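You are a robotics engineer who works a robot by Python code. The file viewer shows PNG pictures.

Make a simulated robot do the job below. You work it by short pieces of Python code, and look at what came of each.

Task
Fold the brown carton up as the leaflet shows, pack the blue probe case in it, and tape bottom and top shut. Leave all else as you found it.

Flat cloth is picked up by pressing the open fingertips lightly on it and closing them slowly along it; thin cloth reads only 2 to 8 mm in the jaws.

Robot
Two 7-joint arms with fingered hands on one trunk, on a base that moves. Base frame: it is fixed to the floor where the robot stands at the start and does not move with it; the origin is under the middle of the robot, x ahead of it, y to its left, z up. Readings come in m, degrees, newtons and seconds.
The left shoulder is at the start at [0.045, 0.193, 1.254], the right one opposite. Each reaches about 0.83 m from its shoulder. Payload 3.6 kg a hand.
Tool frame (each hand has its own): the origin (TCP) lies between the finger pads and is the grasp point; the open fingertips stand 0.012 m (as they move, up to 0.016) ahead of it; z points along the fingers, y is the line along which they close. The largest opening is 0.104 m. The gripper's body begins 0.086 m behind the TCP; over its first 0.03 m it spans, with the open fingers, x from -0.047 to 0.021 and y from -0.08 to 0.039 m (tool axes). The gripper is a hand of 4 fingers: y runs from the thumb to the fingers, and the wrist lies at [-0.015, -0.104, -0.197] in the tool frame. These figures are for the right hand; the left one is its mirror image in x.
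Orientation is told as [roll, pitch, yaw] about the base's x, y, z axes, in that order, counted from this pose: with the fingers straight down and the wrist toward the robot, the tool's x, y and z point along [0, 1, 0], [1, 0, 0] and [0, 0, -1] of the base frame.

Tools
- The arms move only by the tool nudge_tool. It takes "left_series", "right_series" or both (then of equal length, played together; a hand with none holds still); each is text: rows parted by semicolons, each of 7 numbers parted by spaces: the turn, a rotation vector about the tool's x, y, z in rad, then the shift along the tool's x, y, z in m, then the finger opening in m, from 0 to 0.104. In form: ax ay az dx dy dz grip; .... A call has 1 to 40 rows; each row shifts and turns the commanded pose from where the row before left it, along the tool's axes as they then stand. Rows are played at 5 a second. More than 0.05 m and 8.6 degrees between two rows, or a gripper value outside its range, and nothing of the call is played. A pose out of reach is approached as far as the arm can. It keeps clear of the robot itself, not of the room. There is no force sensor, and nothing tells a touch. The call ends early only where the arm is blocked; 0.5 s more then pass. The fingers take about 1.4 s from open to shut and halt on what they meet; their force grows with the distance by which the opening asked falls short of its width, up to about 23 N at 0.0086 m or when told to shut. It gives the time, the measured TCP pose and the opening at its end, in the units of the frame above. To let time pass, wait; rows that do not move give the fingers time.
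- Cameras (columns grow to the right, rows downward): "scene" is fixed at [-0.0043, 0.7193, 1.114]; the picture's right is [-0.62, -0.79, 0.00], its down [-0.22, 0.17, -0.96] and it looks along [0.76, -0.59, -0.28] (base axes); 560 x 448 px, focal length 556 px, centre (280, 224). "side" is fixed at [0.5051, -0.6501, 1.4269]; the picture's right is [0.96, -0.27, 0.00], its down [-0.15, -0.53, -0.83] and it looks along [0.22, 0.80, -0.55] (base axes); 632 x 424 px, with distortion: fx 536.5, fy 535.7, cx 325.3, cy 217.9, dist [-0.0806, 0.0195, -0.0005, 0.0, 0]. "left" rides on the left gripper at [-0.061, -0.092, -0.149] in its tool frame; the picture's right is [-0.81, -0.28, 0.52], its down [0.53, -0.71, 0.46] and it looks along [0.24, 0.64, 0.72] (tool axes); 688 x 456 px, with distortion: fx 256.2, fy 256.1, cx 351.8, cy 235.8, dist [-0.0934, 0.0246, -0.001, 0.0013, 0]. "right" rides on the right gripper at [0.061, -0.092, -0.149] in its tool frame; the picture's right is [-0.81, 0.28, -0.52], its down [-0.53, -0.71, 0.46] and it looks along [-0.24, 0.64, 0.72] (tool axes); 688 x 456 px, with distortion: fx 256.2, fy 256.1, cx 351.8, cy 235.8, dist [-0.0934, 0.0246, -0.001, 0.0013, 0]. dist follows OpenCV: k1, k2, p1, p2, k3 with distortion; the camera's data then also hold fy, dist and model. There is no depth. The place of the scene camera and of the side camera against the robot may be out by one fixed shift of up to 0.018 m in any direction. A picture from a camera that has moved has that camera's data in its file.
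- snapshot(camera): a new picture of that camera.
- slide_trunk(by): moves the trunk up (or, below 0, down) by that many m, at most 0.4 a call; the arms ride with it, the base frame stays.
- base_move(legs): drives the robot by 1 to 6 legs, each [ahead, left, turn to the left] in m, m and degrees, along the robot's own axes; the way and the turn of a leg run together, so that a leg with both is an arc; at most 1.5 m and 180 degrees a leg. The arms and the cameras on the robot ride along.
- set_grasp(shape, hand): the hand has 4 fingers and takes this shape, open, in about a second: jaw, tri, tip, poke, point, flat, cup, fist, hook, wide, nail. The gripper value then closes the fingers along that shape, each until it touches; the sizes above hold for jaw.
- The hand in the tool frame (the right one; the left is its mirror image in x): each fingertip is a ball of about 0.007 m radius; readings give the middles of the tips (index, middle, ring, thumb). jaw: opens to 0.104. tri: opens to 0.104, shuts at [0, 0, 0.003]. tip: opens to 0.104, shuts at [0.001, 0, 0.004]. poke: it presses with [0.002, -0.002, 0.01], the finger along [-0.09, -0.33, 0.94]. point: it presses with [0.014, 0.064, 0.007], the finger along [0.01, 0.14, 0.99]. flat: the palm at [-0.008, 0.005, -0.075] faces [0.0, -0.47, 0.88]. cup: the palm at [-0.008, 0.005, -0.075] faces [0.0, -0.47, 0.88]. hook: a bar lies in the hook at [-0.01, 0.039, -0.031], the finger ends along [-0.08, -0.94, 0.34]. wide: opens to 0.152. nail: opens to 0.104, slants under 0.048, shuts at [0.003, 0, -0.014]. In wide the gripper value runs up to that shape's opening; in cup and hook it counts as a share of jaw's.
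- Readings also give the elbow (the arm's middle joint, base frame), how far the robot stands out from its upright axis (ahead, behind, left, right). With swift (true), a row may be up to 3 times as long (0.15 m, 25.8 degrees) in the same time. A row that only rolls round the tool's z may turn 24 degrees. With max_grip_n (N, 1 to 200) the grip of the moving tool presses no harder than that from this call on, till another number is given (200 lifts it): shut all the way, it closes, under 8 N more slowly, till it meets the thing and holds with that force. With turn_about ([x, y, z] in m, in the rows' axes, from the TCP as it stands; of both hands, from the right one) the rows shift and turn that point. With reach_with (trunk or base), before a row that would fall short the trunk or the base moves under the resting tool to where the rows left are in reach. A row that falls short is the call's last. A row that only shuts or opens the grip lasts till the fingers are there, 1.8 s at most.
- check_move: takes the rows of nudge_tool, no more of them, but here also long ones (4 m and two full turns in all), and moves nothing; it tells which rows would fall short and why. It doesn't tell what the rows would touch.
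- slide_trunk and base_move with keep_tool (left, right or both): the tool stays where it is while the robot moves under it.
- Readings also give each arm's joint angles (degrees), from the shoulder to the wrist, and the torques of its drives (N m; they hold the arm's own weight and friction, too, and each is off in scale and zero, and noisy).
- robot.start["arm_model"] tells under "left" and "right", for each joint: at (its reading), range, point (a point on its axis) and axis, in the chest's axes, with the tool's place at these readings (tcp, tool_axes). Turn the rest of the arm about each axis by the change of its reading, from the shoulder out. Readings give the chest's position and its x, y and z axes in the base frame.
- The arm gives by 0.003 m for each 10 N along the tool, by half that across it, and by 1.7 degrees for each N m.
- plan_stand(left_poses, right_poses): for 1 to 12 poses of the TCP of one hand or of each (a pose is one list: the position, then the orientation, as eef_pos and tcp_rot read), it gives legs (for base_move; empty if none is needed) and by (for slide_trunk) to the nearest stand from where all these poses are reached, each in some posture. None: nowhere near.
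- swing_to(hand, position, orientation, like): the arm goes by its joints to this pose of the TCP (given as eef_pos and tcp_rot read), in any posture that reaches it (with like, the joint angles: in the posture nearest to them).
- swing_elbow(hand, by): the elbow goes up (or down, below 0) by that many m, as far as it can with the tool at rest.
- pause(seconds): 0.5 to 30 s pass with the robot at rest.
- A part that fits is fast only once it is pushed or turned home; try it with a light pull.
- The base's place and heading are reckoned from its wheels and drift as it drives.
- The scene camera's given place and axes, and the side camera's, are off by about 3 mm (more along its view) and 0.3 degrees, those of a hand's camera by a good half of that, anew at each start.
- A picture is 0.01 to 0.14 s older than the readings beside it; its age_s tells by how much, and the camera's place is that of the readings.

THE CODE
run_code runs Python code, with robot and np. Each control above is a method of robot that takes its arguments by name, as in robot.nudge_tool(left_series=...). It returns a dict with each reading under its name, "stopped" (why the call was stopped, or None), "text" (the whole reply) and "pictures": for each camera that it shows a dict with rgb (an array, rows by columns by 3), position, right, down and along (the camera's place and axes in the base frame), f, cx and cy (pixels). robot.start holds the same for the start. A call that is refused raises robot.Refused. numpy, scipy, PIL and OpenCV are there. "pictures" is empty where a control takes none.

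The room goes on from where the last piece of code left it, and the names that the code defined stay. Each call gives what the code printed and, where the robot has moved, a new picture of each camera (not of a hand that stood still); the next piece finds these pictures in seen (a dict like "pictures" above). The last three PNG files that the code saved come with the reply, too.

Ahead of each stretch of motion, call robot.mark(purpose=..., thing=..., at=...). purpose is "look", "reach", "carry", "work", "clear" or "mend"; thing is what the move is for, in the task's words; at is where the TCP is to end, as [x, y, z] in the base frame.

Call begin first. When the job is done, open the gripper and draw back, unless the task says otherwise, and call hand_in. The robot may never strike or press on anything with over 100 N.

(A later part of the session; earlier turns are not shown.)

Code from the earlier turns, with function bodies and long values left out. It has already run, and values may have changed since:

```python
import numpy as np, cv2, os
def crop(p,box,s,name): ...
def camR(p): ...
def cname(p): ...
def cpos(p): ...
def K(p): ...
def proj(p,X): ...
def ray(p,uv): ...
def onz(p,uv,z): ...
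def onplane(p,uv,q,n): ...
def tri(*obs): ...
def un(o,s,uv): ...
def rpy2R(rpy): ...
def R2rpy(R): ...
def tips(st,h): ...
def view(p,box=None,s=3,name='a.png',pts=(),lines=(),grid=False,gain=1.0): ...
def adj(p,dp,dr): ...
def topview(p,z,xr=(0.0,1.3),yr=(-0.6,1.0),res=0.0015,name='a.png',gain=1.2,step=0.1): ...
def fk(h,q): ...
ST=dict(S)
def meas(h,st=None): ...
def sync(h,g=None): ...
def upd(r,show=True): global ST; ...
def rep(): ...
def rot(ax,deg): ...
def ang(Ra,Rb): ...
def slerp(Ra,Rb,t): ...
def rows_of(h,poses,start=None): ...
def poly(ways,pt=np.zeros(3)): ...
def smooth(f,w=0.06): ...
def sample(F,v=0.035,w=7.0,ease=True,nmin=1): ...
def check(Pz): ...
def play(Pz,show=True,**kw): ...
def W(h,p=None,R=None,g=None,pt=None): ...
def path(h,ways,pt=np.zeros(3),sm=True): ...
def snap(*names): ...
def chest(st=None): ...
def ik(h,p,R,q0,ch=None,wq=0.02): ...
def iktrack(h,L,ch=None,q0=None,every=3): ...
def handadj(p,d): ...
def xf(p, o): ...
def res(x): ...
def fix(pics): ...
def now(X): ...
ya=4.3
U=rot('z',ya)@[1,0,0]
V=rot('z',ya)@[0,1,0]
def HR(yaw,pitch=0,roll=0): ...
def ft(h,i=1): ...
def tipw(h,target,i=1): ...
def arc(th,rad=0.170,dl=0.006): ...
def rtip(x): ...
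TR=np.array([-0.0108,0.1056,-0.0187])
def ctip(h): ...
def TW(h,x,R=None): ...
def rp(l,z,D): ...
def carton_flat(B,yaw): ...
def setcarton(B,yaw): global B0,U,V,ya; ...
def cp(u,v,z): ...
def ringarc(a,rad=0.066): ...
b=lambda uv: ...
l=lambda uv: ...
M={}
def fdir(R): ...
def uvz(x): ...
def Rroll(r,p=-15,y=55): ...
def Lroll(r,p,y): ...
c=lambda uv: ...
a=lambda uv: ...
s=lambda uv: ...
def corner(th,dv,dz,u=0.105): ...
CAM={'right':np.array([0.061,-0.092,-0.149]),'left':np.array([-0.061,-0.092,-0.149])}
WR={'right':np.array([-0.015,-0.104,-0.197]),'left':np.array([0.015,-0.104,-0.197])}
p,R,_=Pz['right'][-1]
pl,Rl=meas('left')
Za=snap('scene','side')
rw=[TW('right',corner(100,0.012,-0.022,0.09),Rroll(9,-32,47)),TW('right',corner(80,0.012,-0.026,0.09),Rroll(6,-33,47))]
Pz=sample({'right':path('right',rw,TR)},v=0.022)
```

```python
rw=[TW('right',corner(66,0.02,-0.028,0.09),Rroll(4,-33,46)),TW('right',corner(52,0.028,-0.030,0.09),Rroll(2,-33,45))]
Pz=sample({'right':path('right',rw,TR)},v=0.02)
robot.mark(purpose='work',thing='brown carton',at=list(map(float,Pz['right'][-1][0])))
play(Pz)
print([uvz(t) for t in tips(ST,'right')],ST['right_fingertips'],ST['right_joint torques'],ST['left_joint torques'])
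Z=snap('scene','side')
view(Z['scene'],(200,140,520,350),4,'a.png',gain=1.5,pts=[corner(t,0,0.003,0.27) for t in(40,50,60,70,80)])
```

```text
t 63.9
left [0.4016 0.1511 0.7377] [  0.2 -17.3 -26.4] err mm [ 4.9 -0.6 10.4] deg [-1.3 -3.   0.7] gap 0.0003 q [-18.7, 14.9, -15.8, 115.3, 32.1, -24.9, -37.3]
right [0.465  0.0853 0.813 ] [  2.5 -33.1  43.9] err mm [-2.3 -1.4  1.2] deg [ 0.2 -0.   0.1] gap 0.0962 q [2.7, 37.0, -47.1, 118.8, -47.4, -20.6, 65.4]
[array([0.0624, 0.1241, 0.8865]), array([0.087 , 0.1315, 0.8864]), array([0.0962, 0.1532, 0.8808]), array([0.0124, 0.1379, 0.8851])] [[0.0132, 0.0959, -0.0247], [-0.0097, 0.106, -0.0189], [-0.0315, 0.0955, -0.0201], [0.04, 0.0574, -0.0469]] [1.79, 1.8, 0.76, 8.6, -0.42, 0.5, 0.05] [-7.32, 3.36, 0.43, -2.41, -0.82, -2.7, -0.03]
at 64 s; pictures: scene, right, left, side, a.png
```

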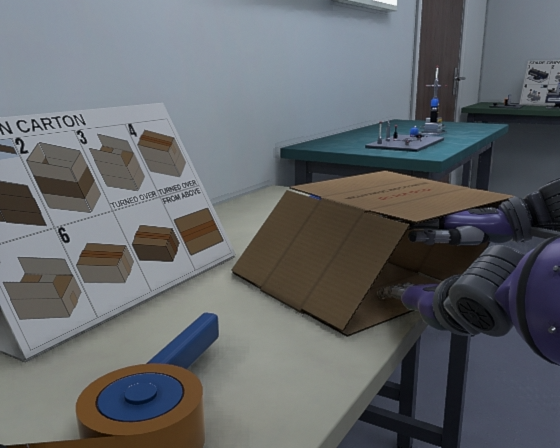

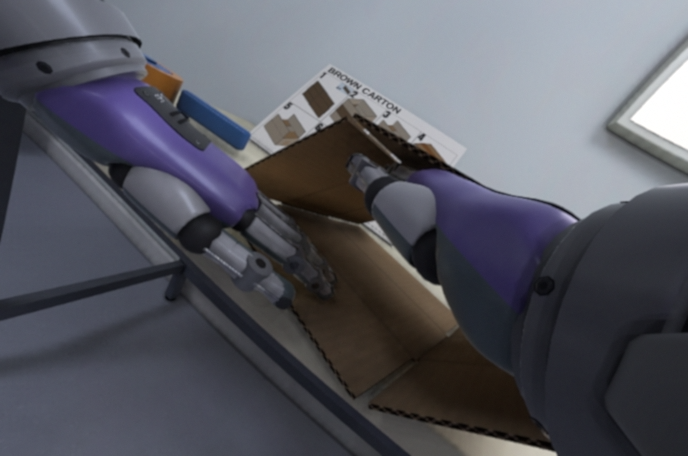

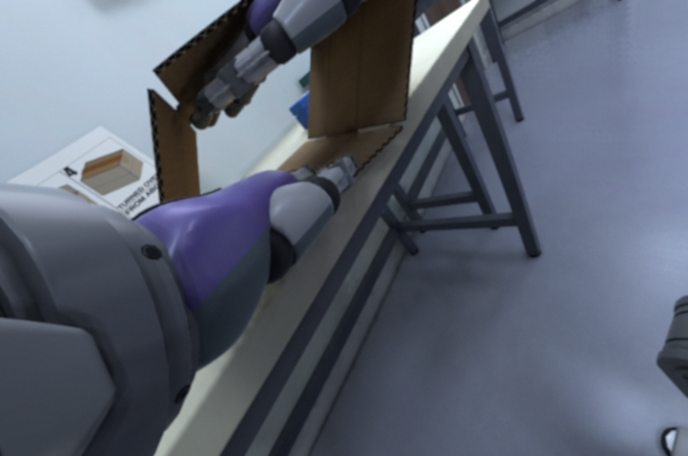

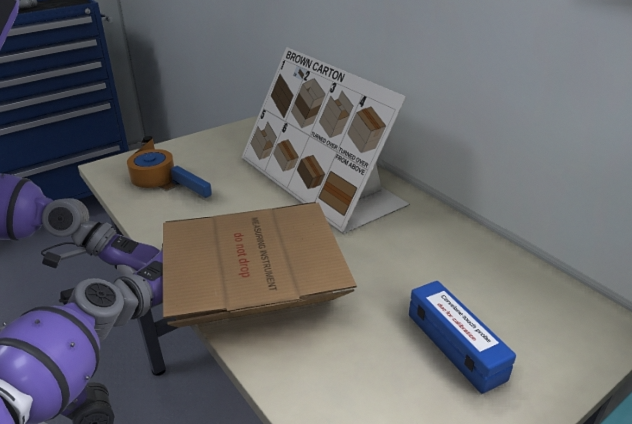

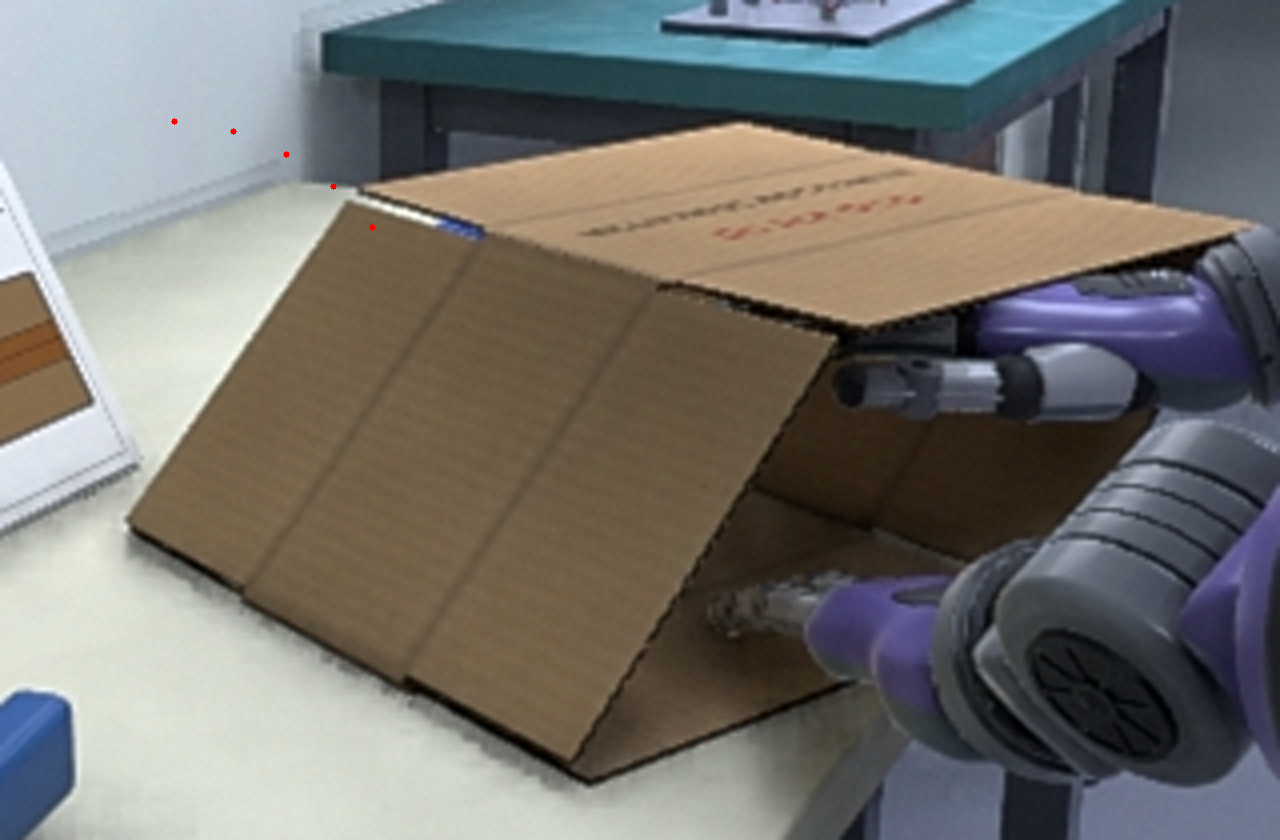

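```python
def onW(th,r,u=0.104,off=0.009):
    t=np.radians(th);return cp(u,r*np.cos(t)+off*np.sin(t),0.783+r*np.sin(t)-off*np.cos(t))
rw=[TW('right',onW(62,0.135),Rroll(4,-33,45)),TW('right',onW(80,0.125),Rroll(8,-32,45)),TW('right',onW(97,0.12),Rroll(12,-31,45)),TW('right',onW(112,0.122,0.10),Rroll(15,-30,45))]
Pz=sample({'right':path('right',rw,TR)},v=0.025)
r=check(Pz)
p,R,_=Pz['right'][-1];print('r cam',p+R@CAM['right'],'r wrist',p+R@WR['right'])
```

```text
9 rows; check: every row is in reach
right fingertips at the last pose, as now bent (base frame): [[0.521, 0.308, 0.907], [0.545, 0.302, 0.901], [0.552, 0.28, 0.891], [0.471, 0.295, 0.914]]
r cam [0.3332 0.1783 0.9314] r wrist [0.368  0.0959 0.946 ]
at 64 s; pictures: scene, side
```

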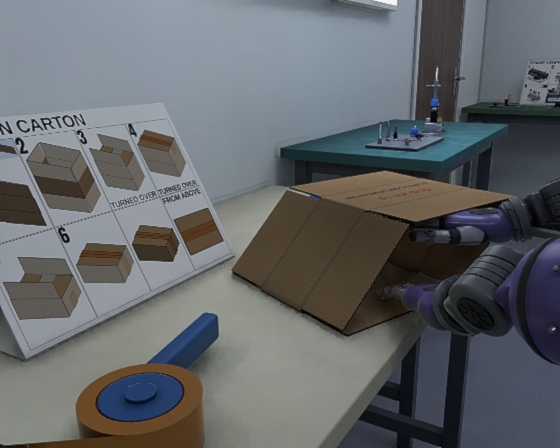

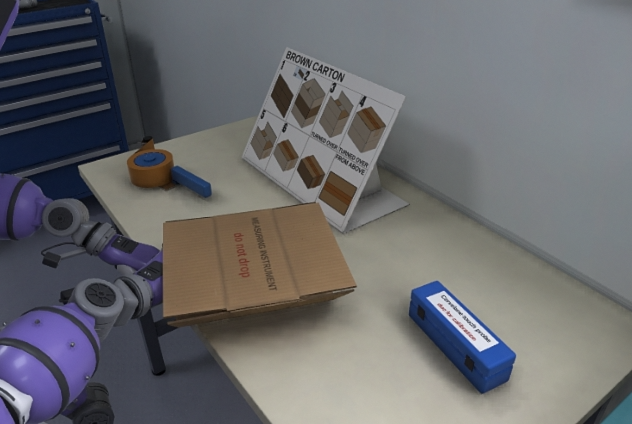

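```python
robot.mark(purpose='work',thing='brown carton',at=list(map(float,Pz['right'][-1][0])))
play(Pz)
Za=snap('scene')
rw=[TW('right',cp(0.10,0.005,0.893),Rroll(12,-31,45)),TW('right',cp(0.10,0.045,0.888),Rroll(9,-32,45))]
Pz=sample({'right':path('right',rw,TR)},v=0.02)
play(Pz)
print([uvz(t) for t in tips(ST,'right')])
Z=snap('scene','side')
pts=[corner(t,0,0.003,0.27) for t in(60,70,80,90,100,110,120)]
view(Za['scene'],(150,130,520,350),3.4,'a.png',gain=1.5,pts=pts)
view(Z['scene'],(150,130,520,350),3.4,'b.png',gain=1.5,pts=pts)
```

```text
t 66.2
left [0.4015 0.1511 0.7377] [  0.3 -17.3 -26.6] err mm [ 4.8 -0.6 10.4] deg [-1.2 -3.1  0.5] gap 0.0003 q [-18.7, 15.0, -15.8, 115.2, 32.2, -24.8, -37.3]
right [0.4676 0.2621 0.8371] [ 17.5 -29.2  36.9] err mm [-0.5 -0.   1.6] deg [ 0.4 -0.   0.1] gap 0.0962 q [22.6, 14.1, -62.5, 106.6, -28.0, -35.0, 57.5]
t 68.0
left [0.4016 0.1512 0.7381] [  0.2 -17.3 -26.3] err mm [ 4.9 -0.5 10.8] deg [-1.3 -3.   0.8] gap 0.0959 q [-18.7, 14.9, -15.8, 115.3, 32.1, -25.0, -37.2]
right [0.4722 0.1776 0.8196] [ 10.8 -31.8  40. ] err mm [-0.4  0.7  0.9] deg [ 0.3 -0.   0.1] gap 0.0001 q [15.1, 26.0, -57.2, 112.8, -35.3, -27.9, 59.5]
[array([0.0764, 0.0383, 0.8908]), array([0.0989, 0.0436, 0.8897]), array([0.1067, 0.0656, 0.881 ]), array([0.0245, 0.051 , 0.8954])]
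at 68 s; pictures: scene, right, left, side, a.png, b.png
```

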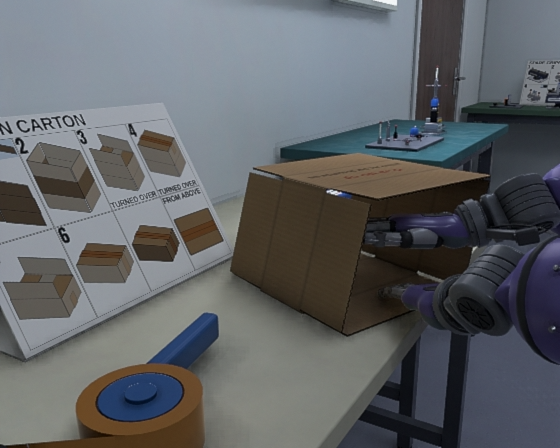

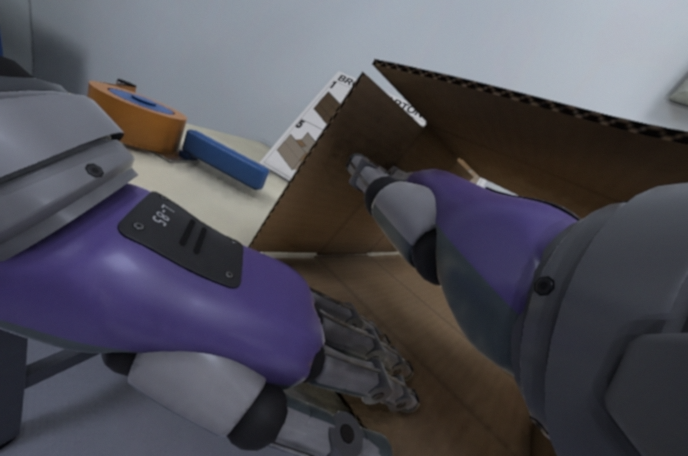

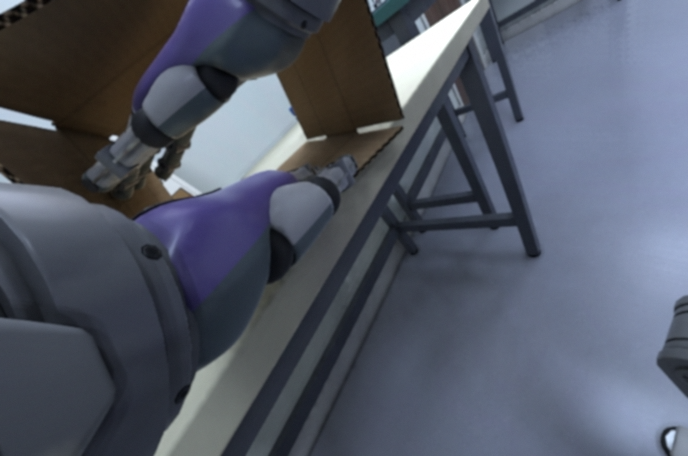

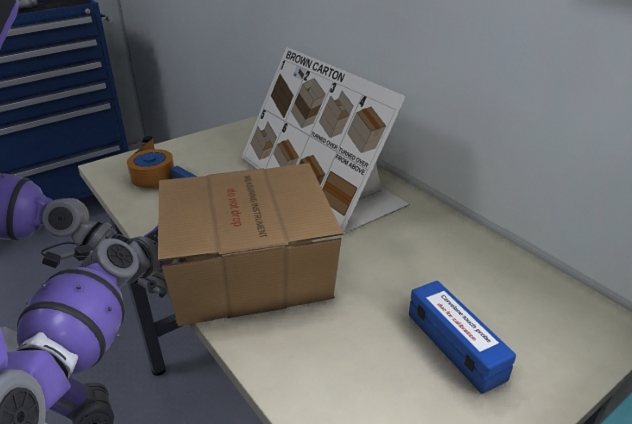

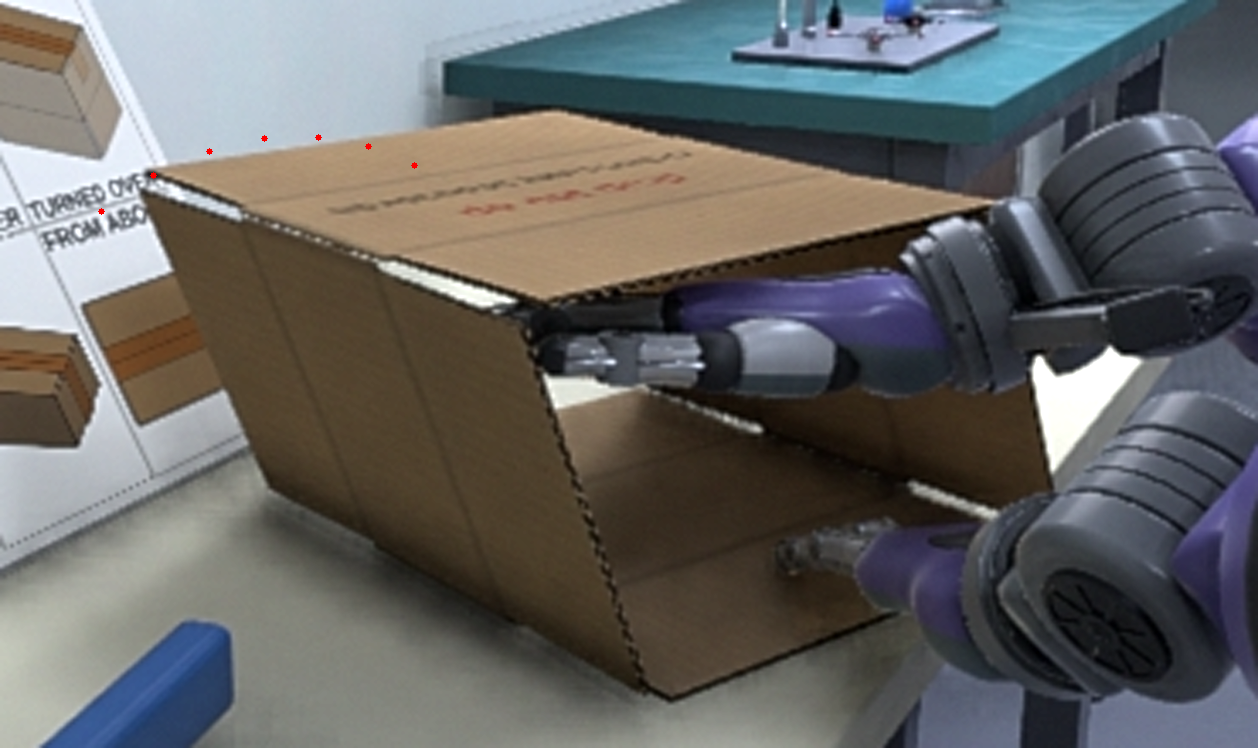

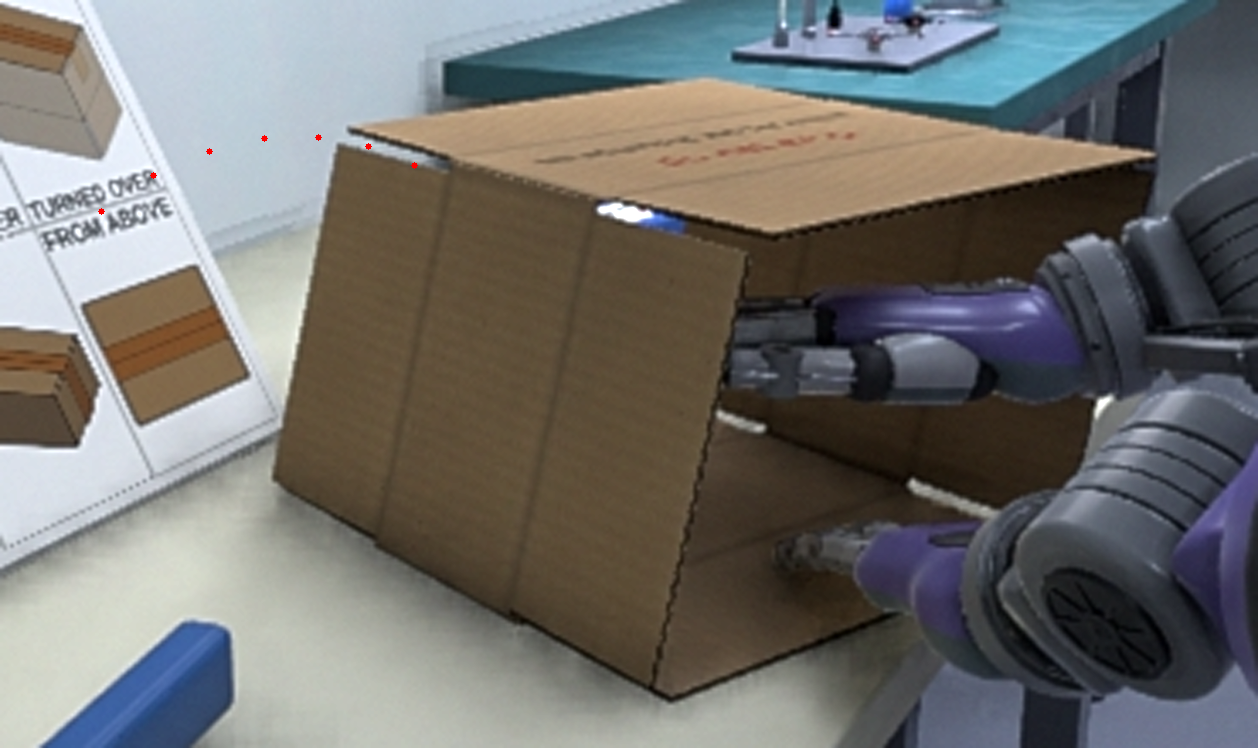

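```python
rw=[TW('right',cp(0.075,0.10,0.868),Rroll(5,-32,45)),TW('right',cp(0.02,0.16,0.855),Rroll(0,-31,46)),TW('right',cp(-0.045,0.225,0.855),Rroll(0,-29,50)),TW('right',cp(-0.04,0.40,0.855),Rroll(0,-27,58)),TW('right',cp(0.06,0.44,0.855),Rroll(0,-27,62))]
Pz=sample({'right':path('right',rw,TR)},v=0.032)
r=check(Pz);iktrack('right',Pz['right'],every=4)
if 'every row is in reach' in r['text']:
    robot.mark(purpose='reach',thing='brown carton',at=list(map(float,Pz['right'][-1][0])))
    play(Pz)
    Z=snap('scene','side')
    pts=[corner(t,0,0.003,0.27) for t in(20,30,40,50,60,70)]
    view(Z['scene'],(150,130,520,350),3.4,'b.png',gain=1.5,pts=pts)
```

```text
18 rows; check: every row is in reach
right fingertips at the last pose, as now bent (base frame): [[0.469, -0.175, 0.853], [0.493, -0.174, 0.856], [0.508, -0.194, 0.851], [0.423, -0.201, 0.859]]
right 0 [ 13.  28. -56. 114. -37. -27.  60.] err 0.0 elbow [ 0.25 -0.26  0.97] wrist [0.35 0.   0.92]
right 4 [-15.  33. -37. 118. -62. -11.  68.] err 0.0 elbow [ 0.14 -0.31  1.01] wrist [ 0.28 -0.09  0.9 ]
right 8 [-41.  26.  -7. 121. -60.  18.  58.] err 0.0 elbow [ 0.04 -0.31  1.09] wrist [ 0.23 -0.19  0.91]
right 12 [-47.  33.  13. 112. -48.  40.  56.] err 0.0 elbow [ 0.05 -0.35  1.12] wrist [ 0.25 -0.32  0.92]
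right 16 [-34.  47.  15.  96. -42.  51.  62.] err 0.0 elbow [ 0.14 -0.39  1.11] wrist [ 0.36 -0.41  0.92]
right 17 [-31.  49.  14.  93. -42.  52.  63.] err 0.0 elbow [ 0.15 -0.4   1.1 ] wrist [ 0.37 -0.41  0.92]
t 72.1
left [0.4017 0.1512 0.7381] [  0.3 -17.3 -26.5] err mm [ 5.  -0.5 10.8] deg [-1.2 -3.1  0.6] gap 0.0001 q [-18.7, 15.1, -15.9, 114.8, 32.3, -24.7, -37.3]
right [ 0.4447 -0.2456  0.7902] [ -0.1 -27.2  61.9] err mm [-0.7  0.5 -0.2] deg [ 0.1 -0.2 -0.1] gap 0.0962 q [-29.4, 44.8, 16.9, 93.3, -47.2, 54.7, 66.1]
at 72 s; pictures: scene, right, left, side, b.png
```

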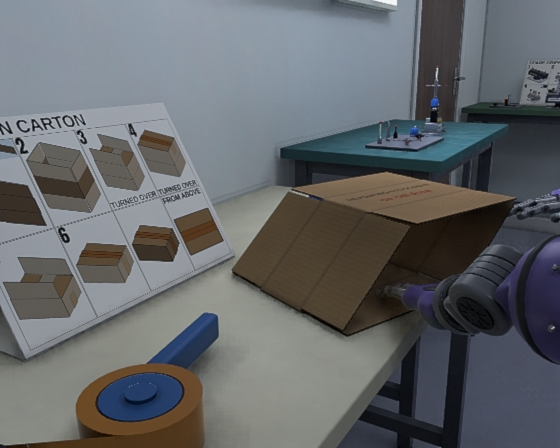

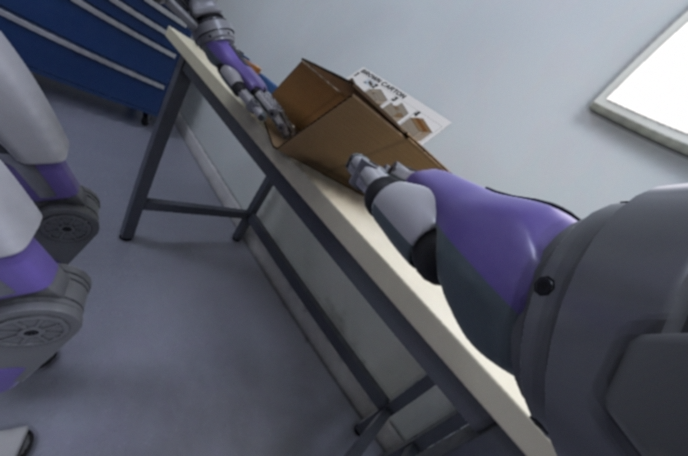

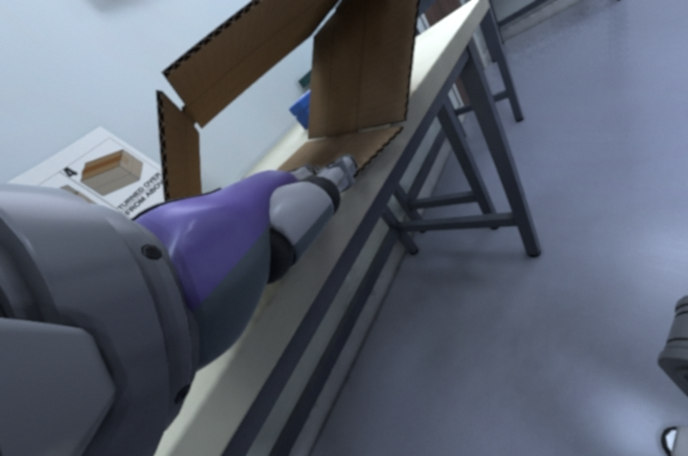

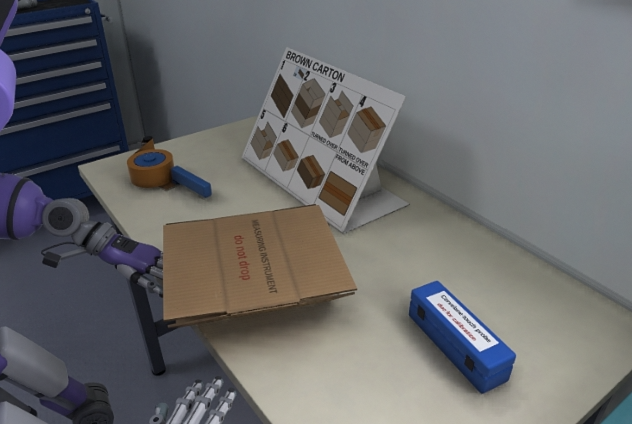

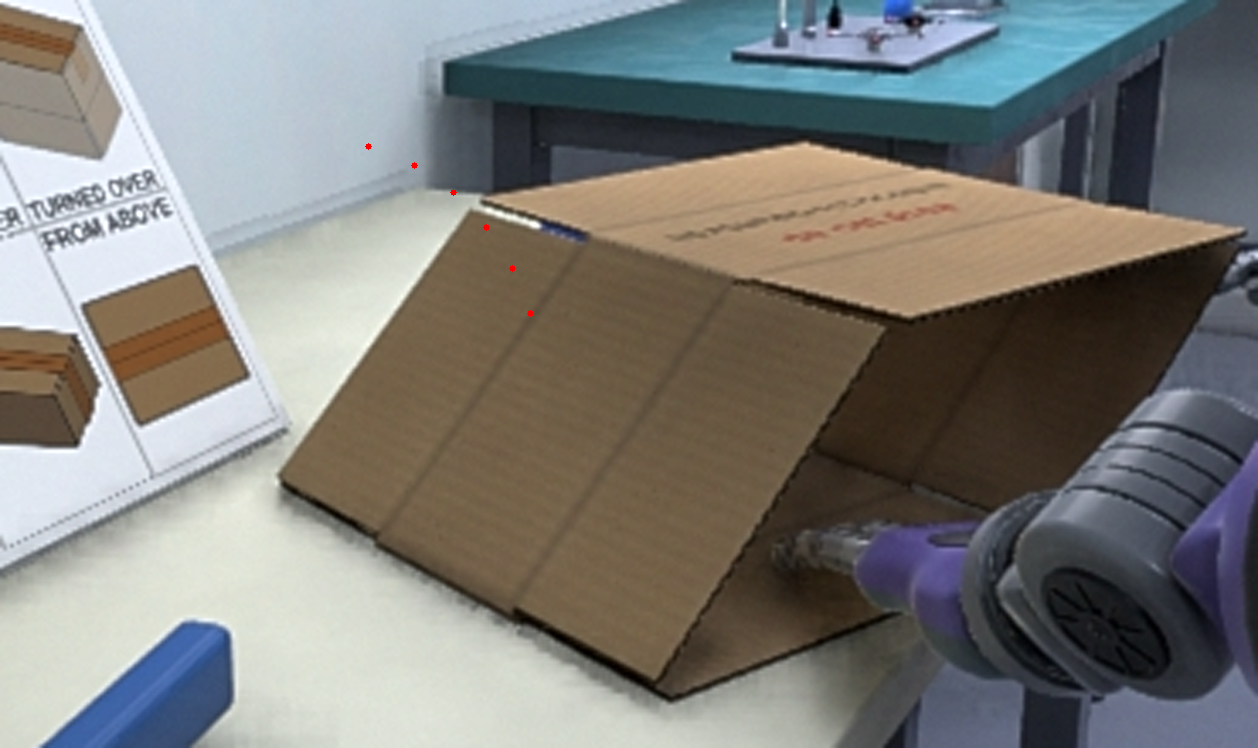

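```python
def onWb(th,r,u=0.145,off=0.010):
    t=np.radians(th);return cp(u,0.24+r*np.cos(t)+off*np.sin(t),0.783+r*np.sin(t)-off*np.cos(t))
def Rb(th): return Rroll(0,-27+32*np.clip((th-45)/100,0,1),62)
rw=[TW('right',cp(0.135,0.385,0.862),Rb(45))]+[TW('right',onWb(t,0.135),Rb(t)) for t in(45,60,75,90,105,120,133,145)]
Pz=sample({'right':path('right',rw,TR)},v=0.028)
r=check(Pz);iktrack('right',Pz['right'],every=4)
if 'every row is in reach' in r['text']:
    robot.mark(purpose='work',thing='brown carton',at=list(map(float,Pz['right'][-1][0])))
    play(Pz)
    Za=snap('scene','side')
    pts=[corner(t,0,0.003,0.27) for t in(120,130,140,150,160)]
    view(Za['scene'],(100,130,520,350),3,'b.png',gain=1.5,pts=pts)
    print([uvz(t) for t in tips(ST,'right')],ST['right_fingertips'],ST['right_joint torques'])
```

```text
14 rows; check: every row is in reach
right fingertips at the last pose, as now bent (base frame): [[0.561, 0.131, 0.876], [0.585, 0.129, 0.87], [0.6, 0.109, 0.872], [0.519, 0.11, 0.902]]
right 0 [-27.  46.  15.  94. -48.  53.  68.] err 0.0 elbow [ 0.15 -0.39  1.09] wrist [ 0.38 -0.41  0.92]
right 4 [-12.  50.   0.  99. -56.  40.  83.] err 0.0 elbow [ 0.21 -0.39  1.07] wrist [ 0.46 -0.33  0.93]
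right 8 [  -1.   61.  -13.  126. -111.   33.  152.] err 0.0 elbow [ 0.26 -0.41  1.1 ] wrist [ 0.47 -0.22  1.04]
right 12 [  24.   32.  -29.  126. -142.   77.  172.] err 0.0 elbow [ 0.32 -0.28  0.99] wrist [ 0.5  -0.06  1.07]
right 13 [  26.   28.  -31.  124. -145.   81.  172.] err 0.0 elbow [ 0.32 -0.26  0.98] wrist [ 0.5  -0.05  1.06]
t 75.6
left [0.4021 0.152  0.7379] [  0.2 -17.2 -25.6] err mm [ 5.4  0.3 10.6] deg [-1.2 -3.   1.5] gap 0.0001 q [-18.8, 14.5, -15.2, 115.4, 31.8, -25.0, -36.9]
right [0.5269 0.0382 0.8675] [-0.1  2.2 61.4] err mm [-0.3  0.1  8.3] deg [ 2.4 -1.4 -0.6] gap 0.0 q [22.6, 24.7, -25.2, 125.8, -145.9, 81.6, 168.1]
[array([0.122 , 0.1332, 0.8886]), array([0.1491, 0.1343, 0.8857]), array([0.1585, 0.1558, 0.8841]), array([0.0789, 0.1556, 0.9116])] [[0.0113, 0.0972, -0.0249], [-0.0133, 0.1088, -0.0224], [-0.0315, 0.0941, -0.0202], [0.0393, 0.0567, -0.0464]] [3.92, -0.75, -1.54, 2.68, 0.76, -0.29, -0.15]
at 76 s; pictures: scene, right, side, b.png
```

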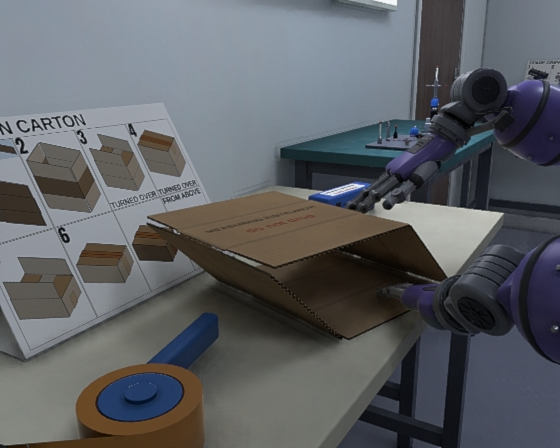

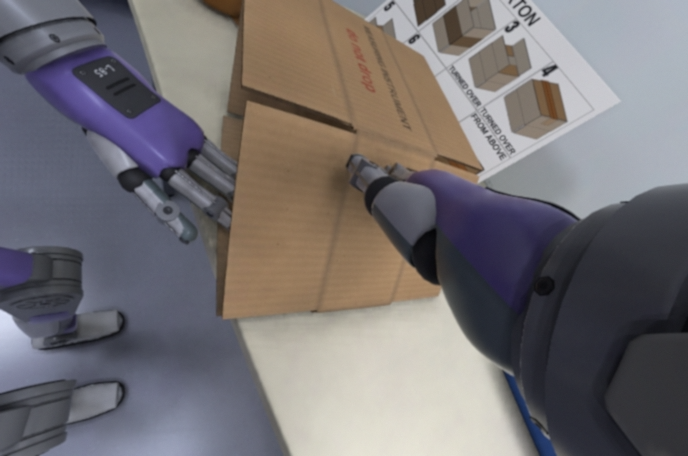

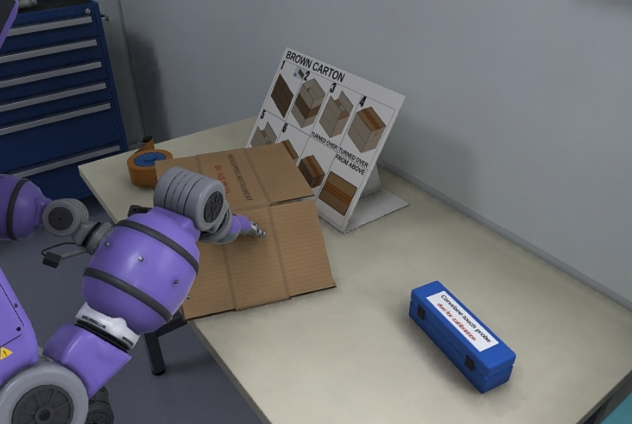

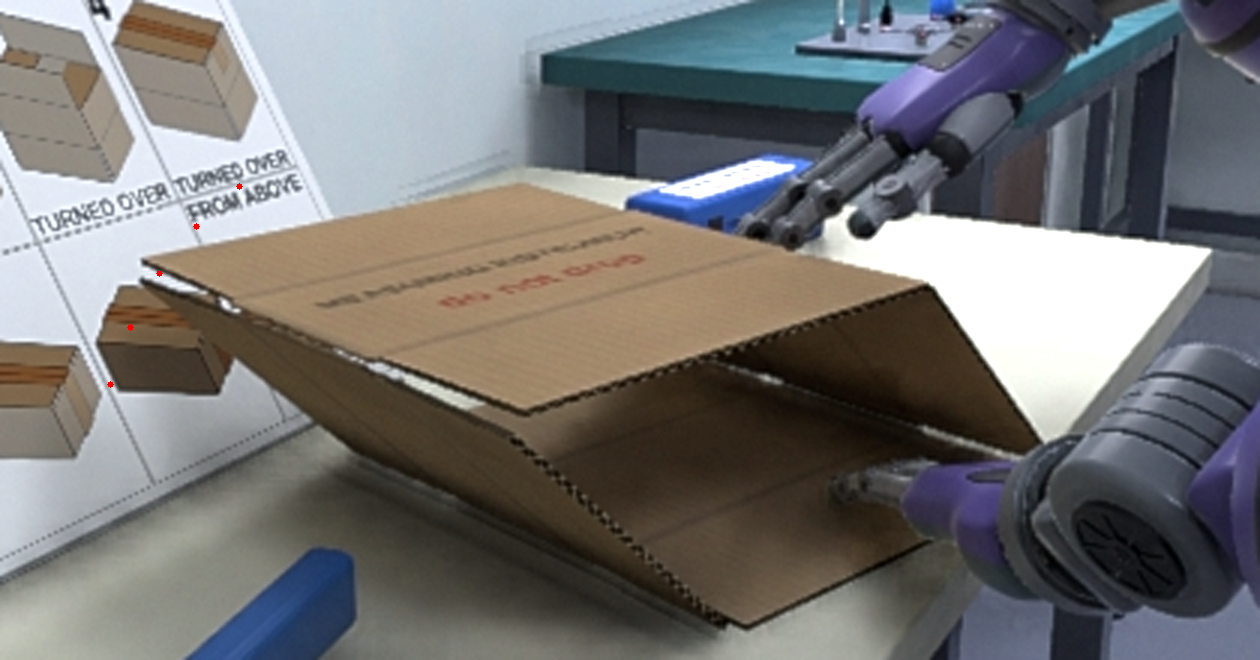

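```python
rw=[TW('right',onWb(t,r_,0.148),Rb(t)) for t,r_ in((133,0.135),(120,0.133),(105,0.125),(92,0.11),(76,0.095))]
Pz=sample({'right':path('right',rw,TR)},v=0.024)
r=check(Pz)
robot.mark(purpose='work',thing='brown carton',at=list(map(float,Pz['right'][-1][0])))
play(Pz)
Z=snap('scene','side')
pts=[corner(t,0,0.003,0.27) for t in(70,80,90,100,110)]
view(Z['scene'],(150,130,520,350),3.4,'b.png',gain=1.5,pts=pts)
view(Z['side'],(130,130,380,340),5,'a.png',gain=1.3,pts=tips(ST,'right'))
print([uvz(t) for t in tips(ST,'right')],ST['right_fingertips'],ST['right_joint torques'])
```

```text
8 rows; check: every row is in reach
right fingertips at the last pose, as now bent (base frame): [[0.562, -0.008, 0.877], [0.588, -0.009, 0.879], [0.599, -0.029, 0.872], [0.514, -0.035, 0.886]]
t 77.7
left [0.4032 0.1519 0.7378] [  0.  -17.3 -25.6] err mm [ 6.5  0.2 10.5] deg [-1.5 -3.   1.4] gap 0.0001 q [-18.8, 14.5, -15.3, 115.2, 32.0, -24.9, -36.9]
right [ 0.531  -0.0891  0.8251] [ -0.1 -17.5  61.8] err mm [-1.5  0.4  1.2] deg [ 0.3 -0.3 -0.2] gap 0.096 q [-5.0, 33.6, 4.3, 115.8, -105.3, 52.2, 123.8]
[array([0.1221, 0.2721, 0.8773]), array([0.1471, 0.2735, 0.8754]), array([0.1599, 0.2924, 0.8727]), array([0.077 , 0.2991, 0.8863])] [[0.0114, 0.0964, -0.0244], [-0.0115, 0.1055, -0.0195], [-0.0315, 0.0941, -0.0202], [0.0393, 0.0567, -0.0464]] [3.1, 5.12, 1.51, 7.52, 0.74, -0.59, 0.12]
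at 78 s; pictures: scene, right, side, b.png, a.png
```

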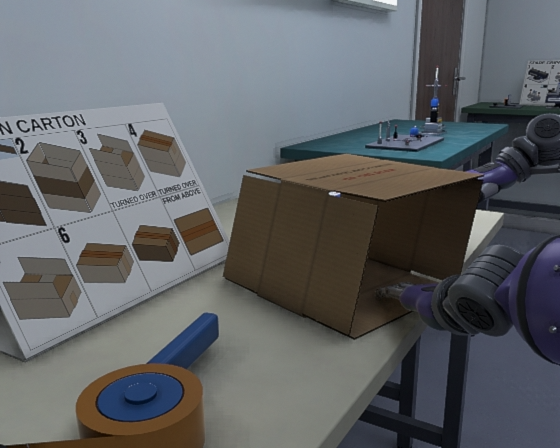

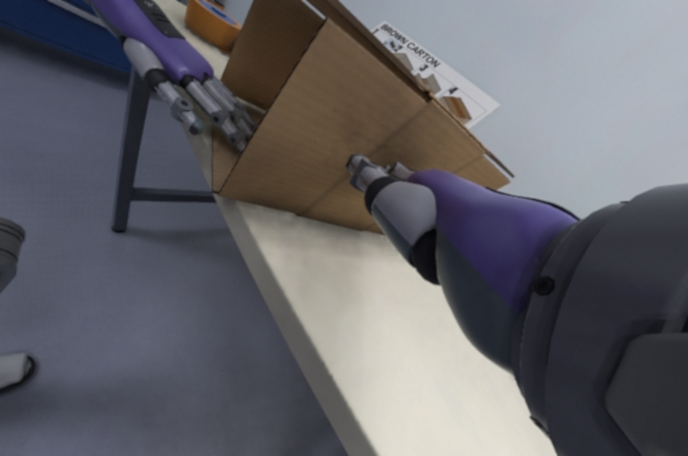

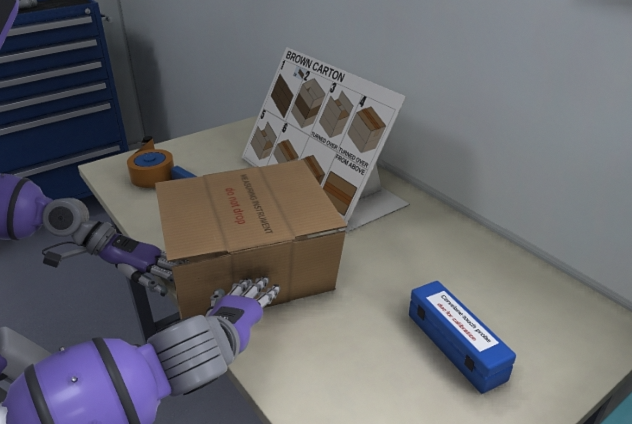

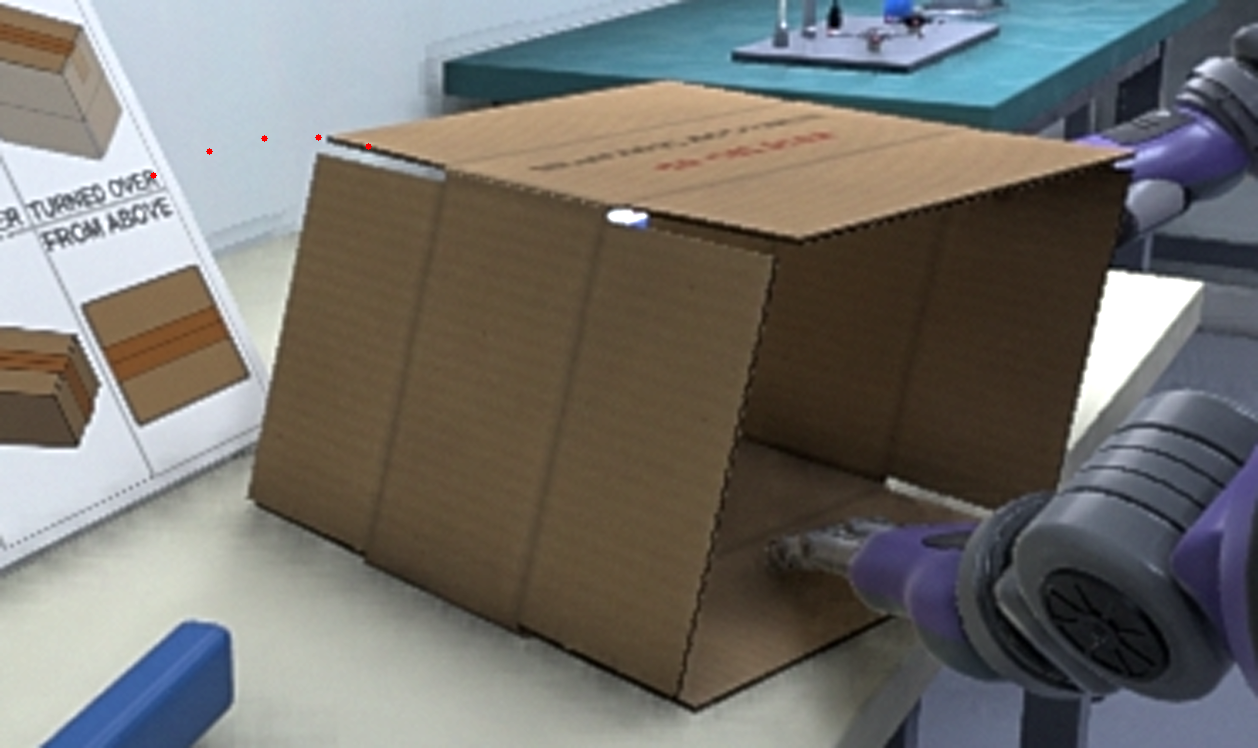

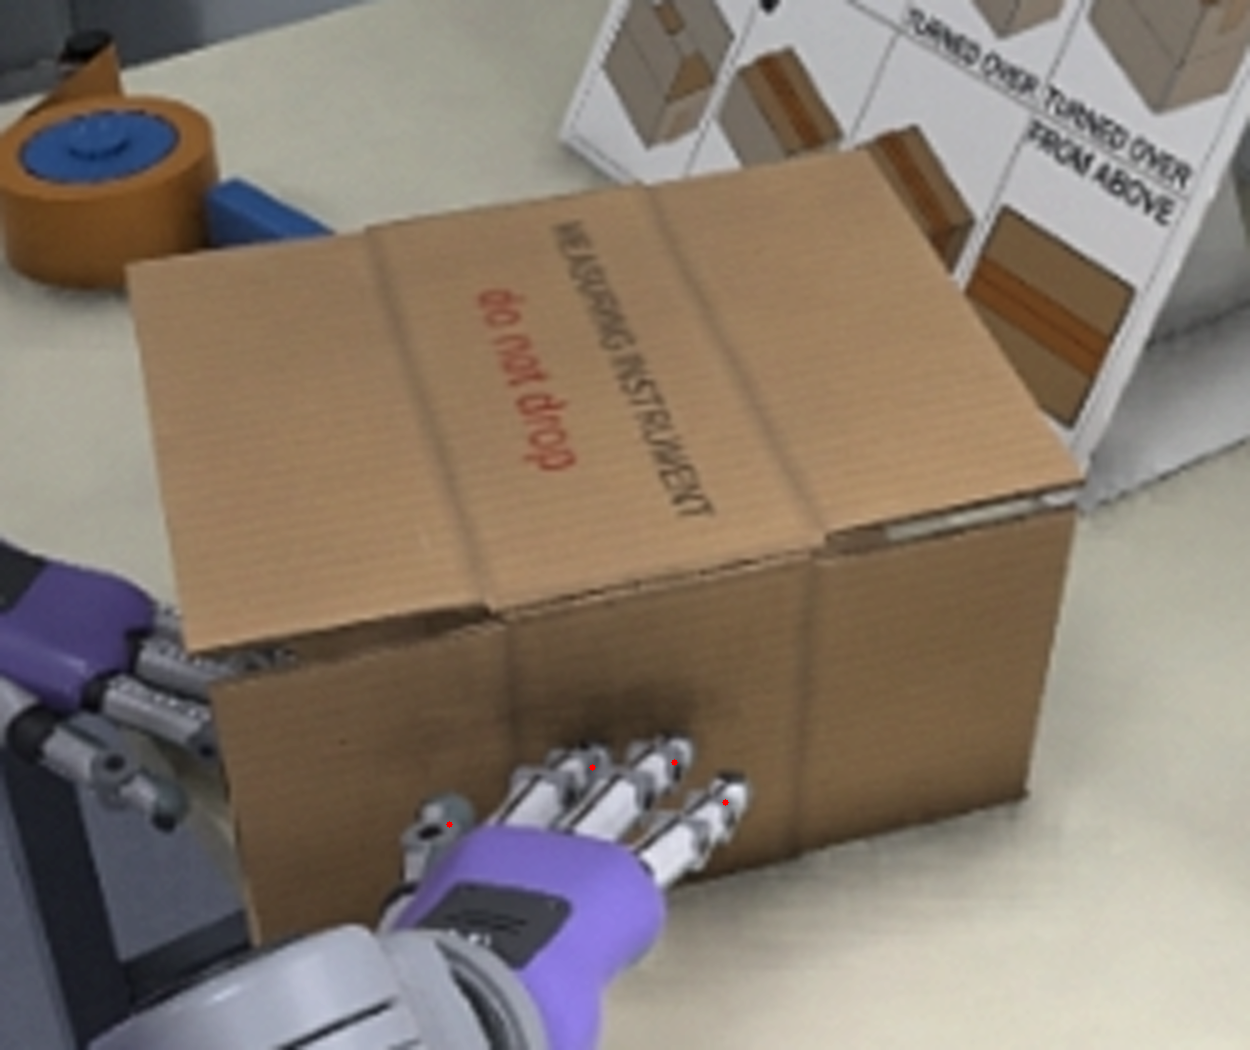

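```python
a=lambda uv:(Z['side'],un((130,130),5,uv));s=lambda uv:(Z['scene'],un((150,130),3.4,uv))
for k,o in dict(tlf=[a((865,150)),s((328,137))],tln=[a((127,265)),s((802,238))],trf=[a((1083,478)),s((668,81))],trn=[a((187,650)),s((1130,152))],cf=[a((645,184)),s((445,166))],cn=[a((368,228)),s((607,206))]).items():
    M[k],e=tri(*o);print(k,M[k],e)
M['A']=onz(*s((250,497)),0.783);M['B']=onz(*s((678,697)),0.783);M['Bb']=onz(*s((696,710)),0.7805);M['Rf']=onz(*a((1028,795)),0.783)
for k in('A','B','Bb','Rf'):print(k,M[k])
d=M['tlf']-M['tln'];yaw=np.degrees(np.arctan2(d[1],d[0]));d=M['A']-M['B'];print(yaw,np.degrees(np.arctan2(d[1],d[0])))
setcarton((0,0),yaw);setcarton(M['B']-U*0.003-V*0.003,yaw);print(B0)
for k in M: 
    if k in('tlf','tln','trf','trn','cf','cn','A','B','Bb','Rf'): print(k,uvz(M[k]))
print([uvz(t) for t in tips(ST,'right')],[uvz(t) for t in tips(ST,'left')])
```

```text
tlf [0.7042 0.2314 0.9513] [array([ 0.1, -0.3]), array([0.2, 0.3])]
tln [0.4335 0.2117 0.9521] [array([ 0.1, -0.1]), array([0.1, 0.1])]
trf [ 0.7199 -0.0009  0.9529] [array([ 0.1, -0.2]), array([0.1, 0.2])]
trn [ 0.4505 -0.0184  0.9527] [array([ 0.4, -0.4]), array([0.4, 0.2])]
cf [0.6202 0.228  0.9503] [array([ 0.2, -0.4]), array([0.4, 0.5])]
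cn [0.5192 0.2255 0.9491] [array([ 0.6, -1.1]), array([1.1, 1.3])]
A [0.7114 0.2756 0.783 ]
B [0.4409 0.2589 0.783 ]
Bb [0.4329 0.2574 0.7805]
Rf [0.7178 0.047  0.783 ]
4.159682012281832 3.5304145971009784
[0.4382 0.2557 0.    ]
A [ 0.274 -0.     0.783]
B [ 0.003 -0.003  0.783]
tlf [0.2636 0.0436 0.9513]
tln [-0.0079  0.0436  0.9521]
trf [0.2623 0.2763 0.9529]
trn [-0.0075  0.2743  0.9527]
cf [0.1796 0.0408 0.9503]
cn [0.0787 0.036  0.9491]
Bb [-0.0051 -0.0021  0.7805]
Rf [0.2637 0.2284 0.783 ]
[array([0.1032, 0.273 , 0.8773]), array([0.128 , 0.2767, 0.8754]), array([0.1389, 0.2968, 0.8727]), array([0.0558, 0.2956, 0.8863])] [array([0.0267, 0.1525, 0.7901]), array([0.0449, 0.1405, 0.7873]), array([0.049 , 0.1156, 0.7898]), array([-0.028 ,  0.1545,  0.7993])]
at 78 s; pictures: none, as the robot has not moved
```

```python
setcarton(B0-U*0.006,3.9)
IM={'left':np.array([-0.0004,0.1008,-0.0215]),'right':np.array([0.0004,0.1008,-0.0215])}   # midway between index and middle tips
SG={'left':1,'right':-1}
def Rcl(h,yaw,off=25,p=-20):
    return HR(yaw-SG[h]*(90-off),p)
def tipturn(c0,y0,c1,y1,phi,half,zfun,tilt,dz={'left':0,'right':0},off=25,p=-20):
    F={}
    for h in('left','right'):
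        def f(s,h=h):
            e=s*s*(3-2*s);yw=y0+(y1-y0)*e;Y=rot('z',yw);ph=phi*s
            Rb_=Y@rot('y',ph)
            c=c0*(1-e)+c1*e;c=np.array([c[0],c[1],zfun(s)])
            x=c+Rb_@np.array([0,SG[h]*half,dz[h]])
            R=Rb_@rot('x',-SG[h]*tilt*e)@Rcl(h,0,off,p)
            return x-R@IM[h],R,0.104
        F[h]=f
    return F
c0=cp(0.127,0.139,0);c1=np.array([0.605,0.045,0])
zf=lambda s:0.7795+0.143*np.sin(s*np.pi/2)+0.092*np.cos(s*np.pi/2)+0.014*np.sin(np.pi*s)
F=tipturn(c0,ya,c1,14,90,0.123,zf,32)
Pz=sample(F,v=0.025,w=6)
print(len(Pz['left']))
for h in Pz: print(h,R2rpy(Pz[h][-1][1]))
iktrack('right',Pz['right'],every=3)
q=np.array(ST['right_joint angles']);q2=q+[0,0,0,0,180,-2*q[5],-180]
iktrack('right',Pz['right'],q0=q2,every=3)
iktrack('left',Pz['left'],q0=[10,40,0,100,70,-70,-70],every=3)
```

```text
18
left [-80.9384  23.399  -22.1198]
right [80.9384 23.399  50.1198]
right 0 [  3.  35.   1. 109. -98.  59. 118.] err 0.0 elbow [ 0.23 -0.32  1.  ] wrist [ 0.51 -0.24  0.98]
right 3 [ 10.  41.   1. 109. -90.  71. 137.] err 0.0 elbow [ 0.27 -0.34  1.02] wrist [ 0.55 -0.25  1.03]
right 6 [ 17.  44.   0. 102. -79.  81. 148.] err 0.0 elbow [ 0.3  -0.35  1.03] wrist [ 0.58 -0.28  1.04]
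right 9 [ 22.  46.  -1.  94. -71.  88. 158.] err 0.0 elbow [ 0.32 -0.35  1.04] wrist [ 0.61 -0.3   1.04]
right 12 [ 26.  47.  -4.  86. -66.  92. 169.] err 0.0 elbow [ 0.34 -0.35  1.04] wrist [ 0.62 -0.32  1.04]
right 15 [ 41.  61. -35.  79. -45.  83. 172.] err 0.0 elbow [ 0.37 -0.38  1.11] wrist [ 0.64 -0.33  1.02]
right 17 [ 58.  64. -62.  74. -34.  81. 172.] err 0.0 elbow [ 0.4  -0.38  1.14] wrist [ 0.65 -0.33  1.02]
right 0 [  3.  35.   1. 109.  82. -59. -62.] err 0.0 elbow [ 0.23 -0.32  1.  ] wrist [ 0.51 -0.24  0.98]
right 3 [ 10.  41.   1. 109.  91. -71. -43.] err 0.0 elbow [ 0.27 -0.34  1.02] wrist [ 0.55 -0.25  1.03]
right 6 [ 17.  44.   0. 102. 101. -81. -32.] err 0.0 elbow [ 0.3  -0.35  1.03] wrist [ 0.58 -0.28  1.04]
right 9 [ 22.  46.  -1.  94. 109. -88. -22.] err 0.0 elbow [ 0.32 -0.35  1.04] wrist [ 0.61 -0.3   1.04]
right 12 [ 26.  47.  -4.  86. 114. -92. -11.] err 0.0 elbow [ 0.34 -0.35  1.04] wrist [ 0.62 -0.32  1.04]
right 15 [ 31.  47.  -8.  79. 116. -96.   1.] err 0.0 elbow [ 0.35 -0.35  1.05] wrist [ 0.64 -0.33  1.02]
right 17 [ 35.  46. -12.  74. 116. -99.   7.] err 0.0 elbow [ 0.37 -0.34  1.05] wrist [ 0.65 -0.33  1.02]
left 0 [ 19.  33.   1.  92.  87. -77. -75.] err 0.0 elbow [0.17 0.41 0.99] wrist [0.46 0.48 0.98]
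left 3 [ 25.  36.  -2.  96.  89. -86. -51.] err 0.0 elbow [0.19 0.43 1.01] wrist [0.48 0.47 1.03]
left 6 [ 26.  36.  -3.  98.  94. -89. -31.] err 0.0 elbow [0.2  0.43 1.01] wrist [0.49 0.46 1.04]
left 9 [ 24.  34.  -3. 102.  97. -87. -12.] err 0.0 elbow [0.19 0.42 1.  ] wrist [0.48 0.44 1.04]
left 12 [ 20.  32.  -3. 107.  97. -83.   6.] err 0.0 elbow [0.18 0.41 0.99] wrist [0.46 0.42 1.04]
left 15 [ 19.  30.  -5. 108.  96. -81.  23.] err 0.0 elbow [0.18 0.4  0.98] wrist [0.46 0.4  1.02]
left 17 [ 21.  30.  -7. 105.  97. -82.  30.] err 0.0 elbow [0.18 0.4  0.98] wrist [0.47 0.4  1.02]
at 78 s; pictures: none, as the robot has not moved
```

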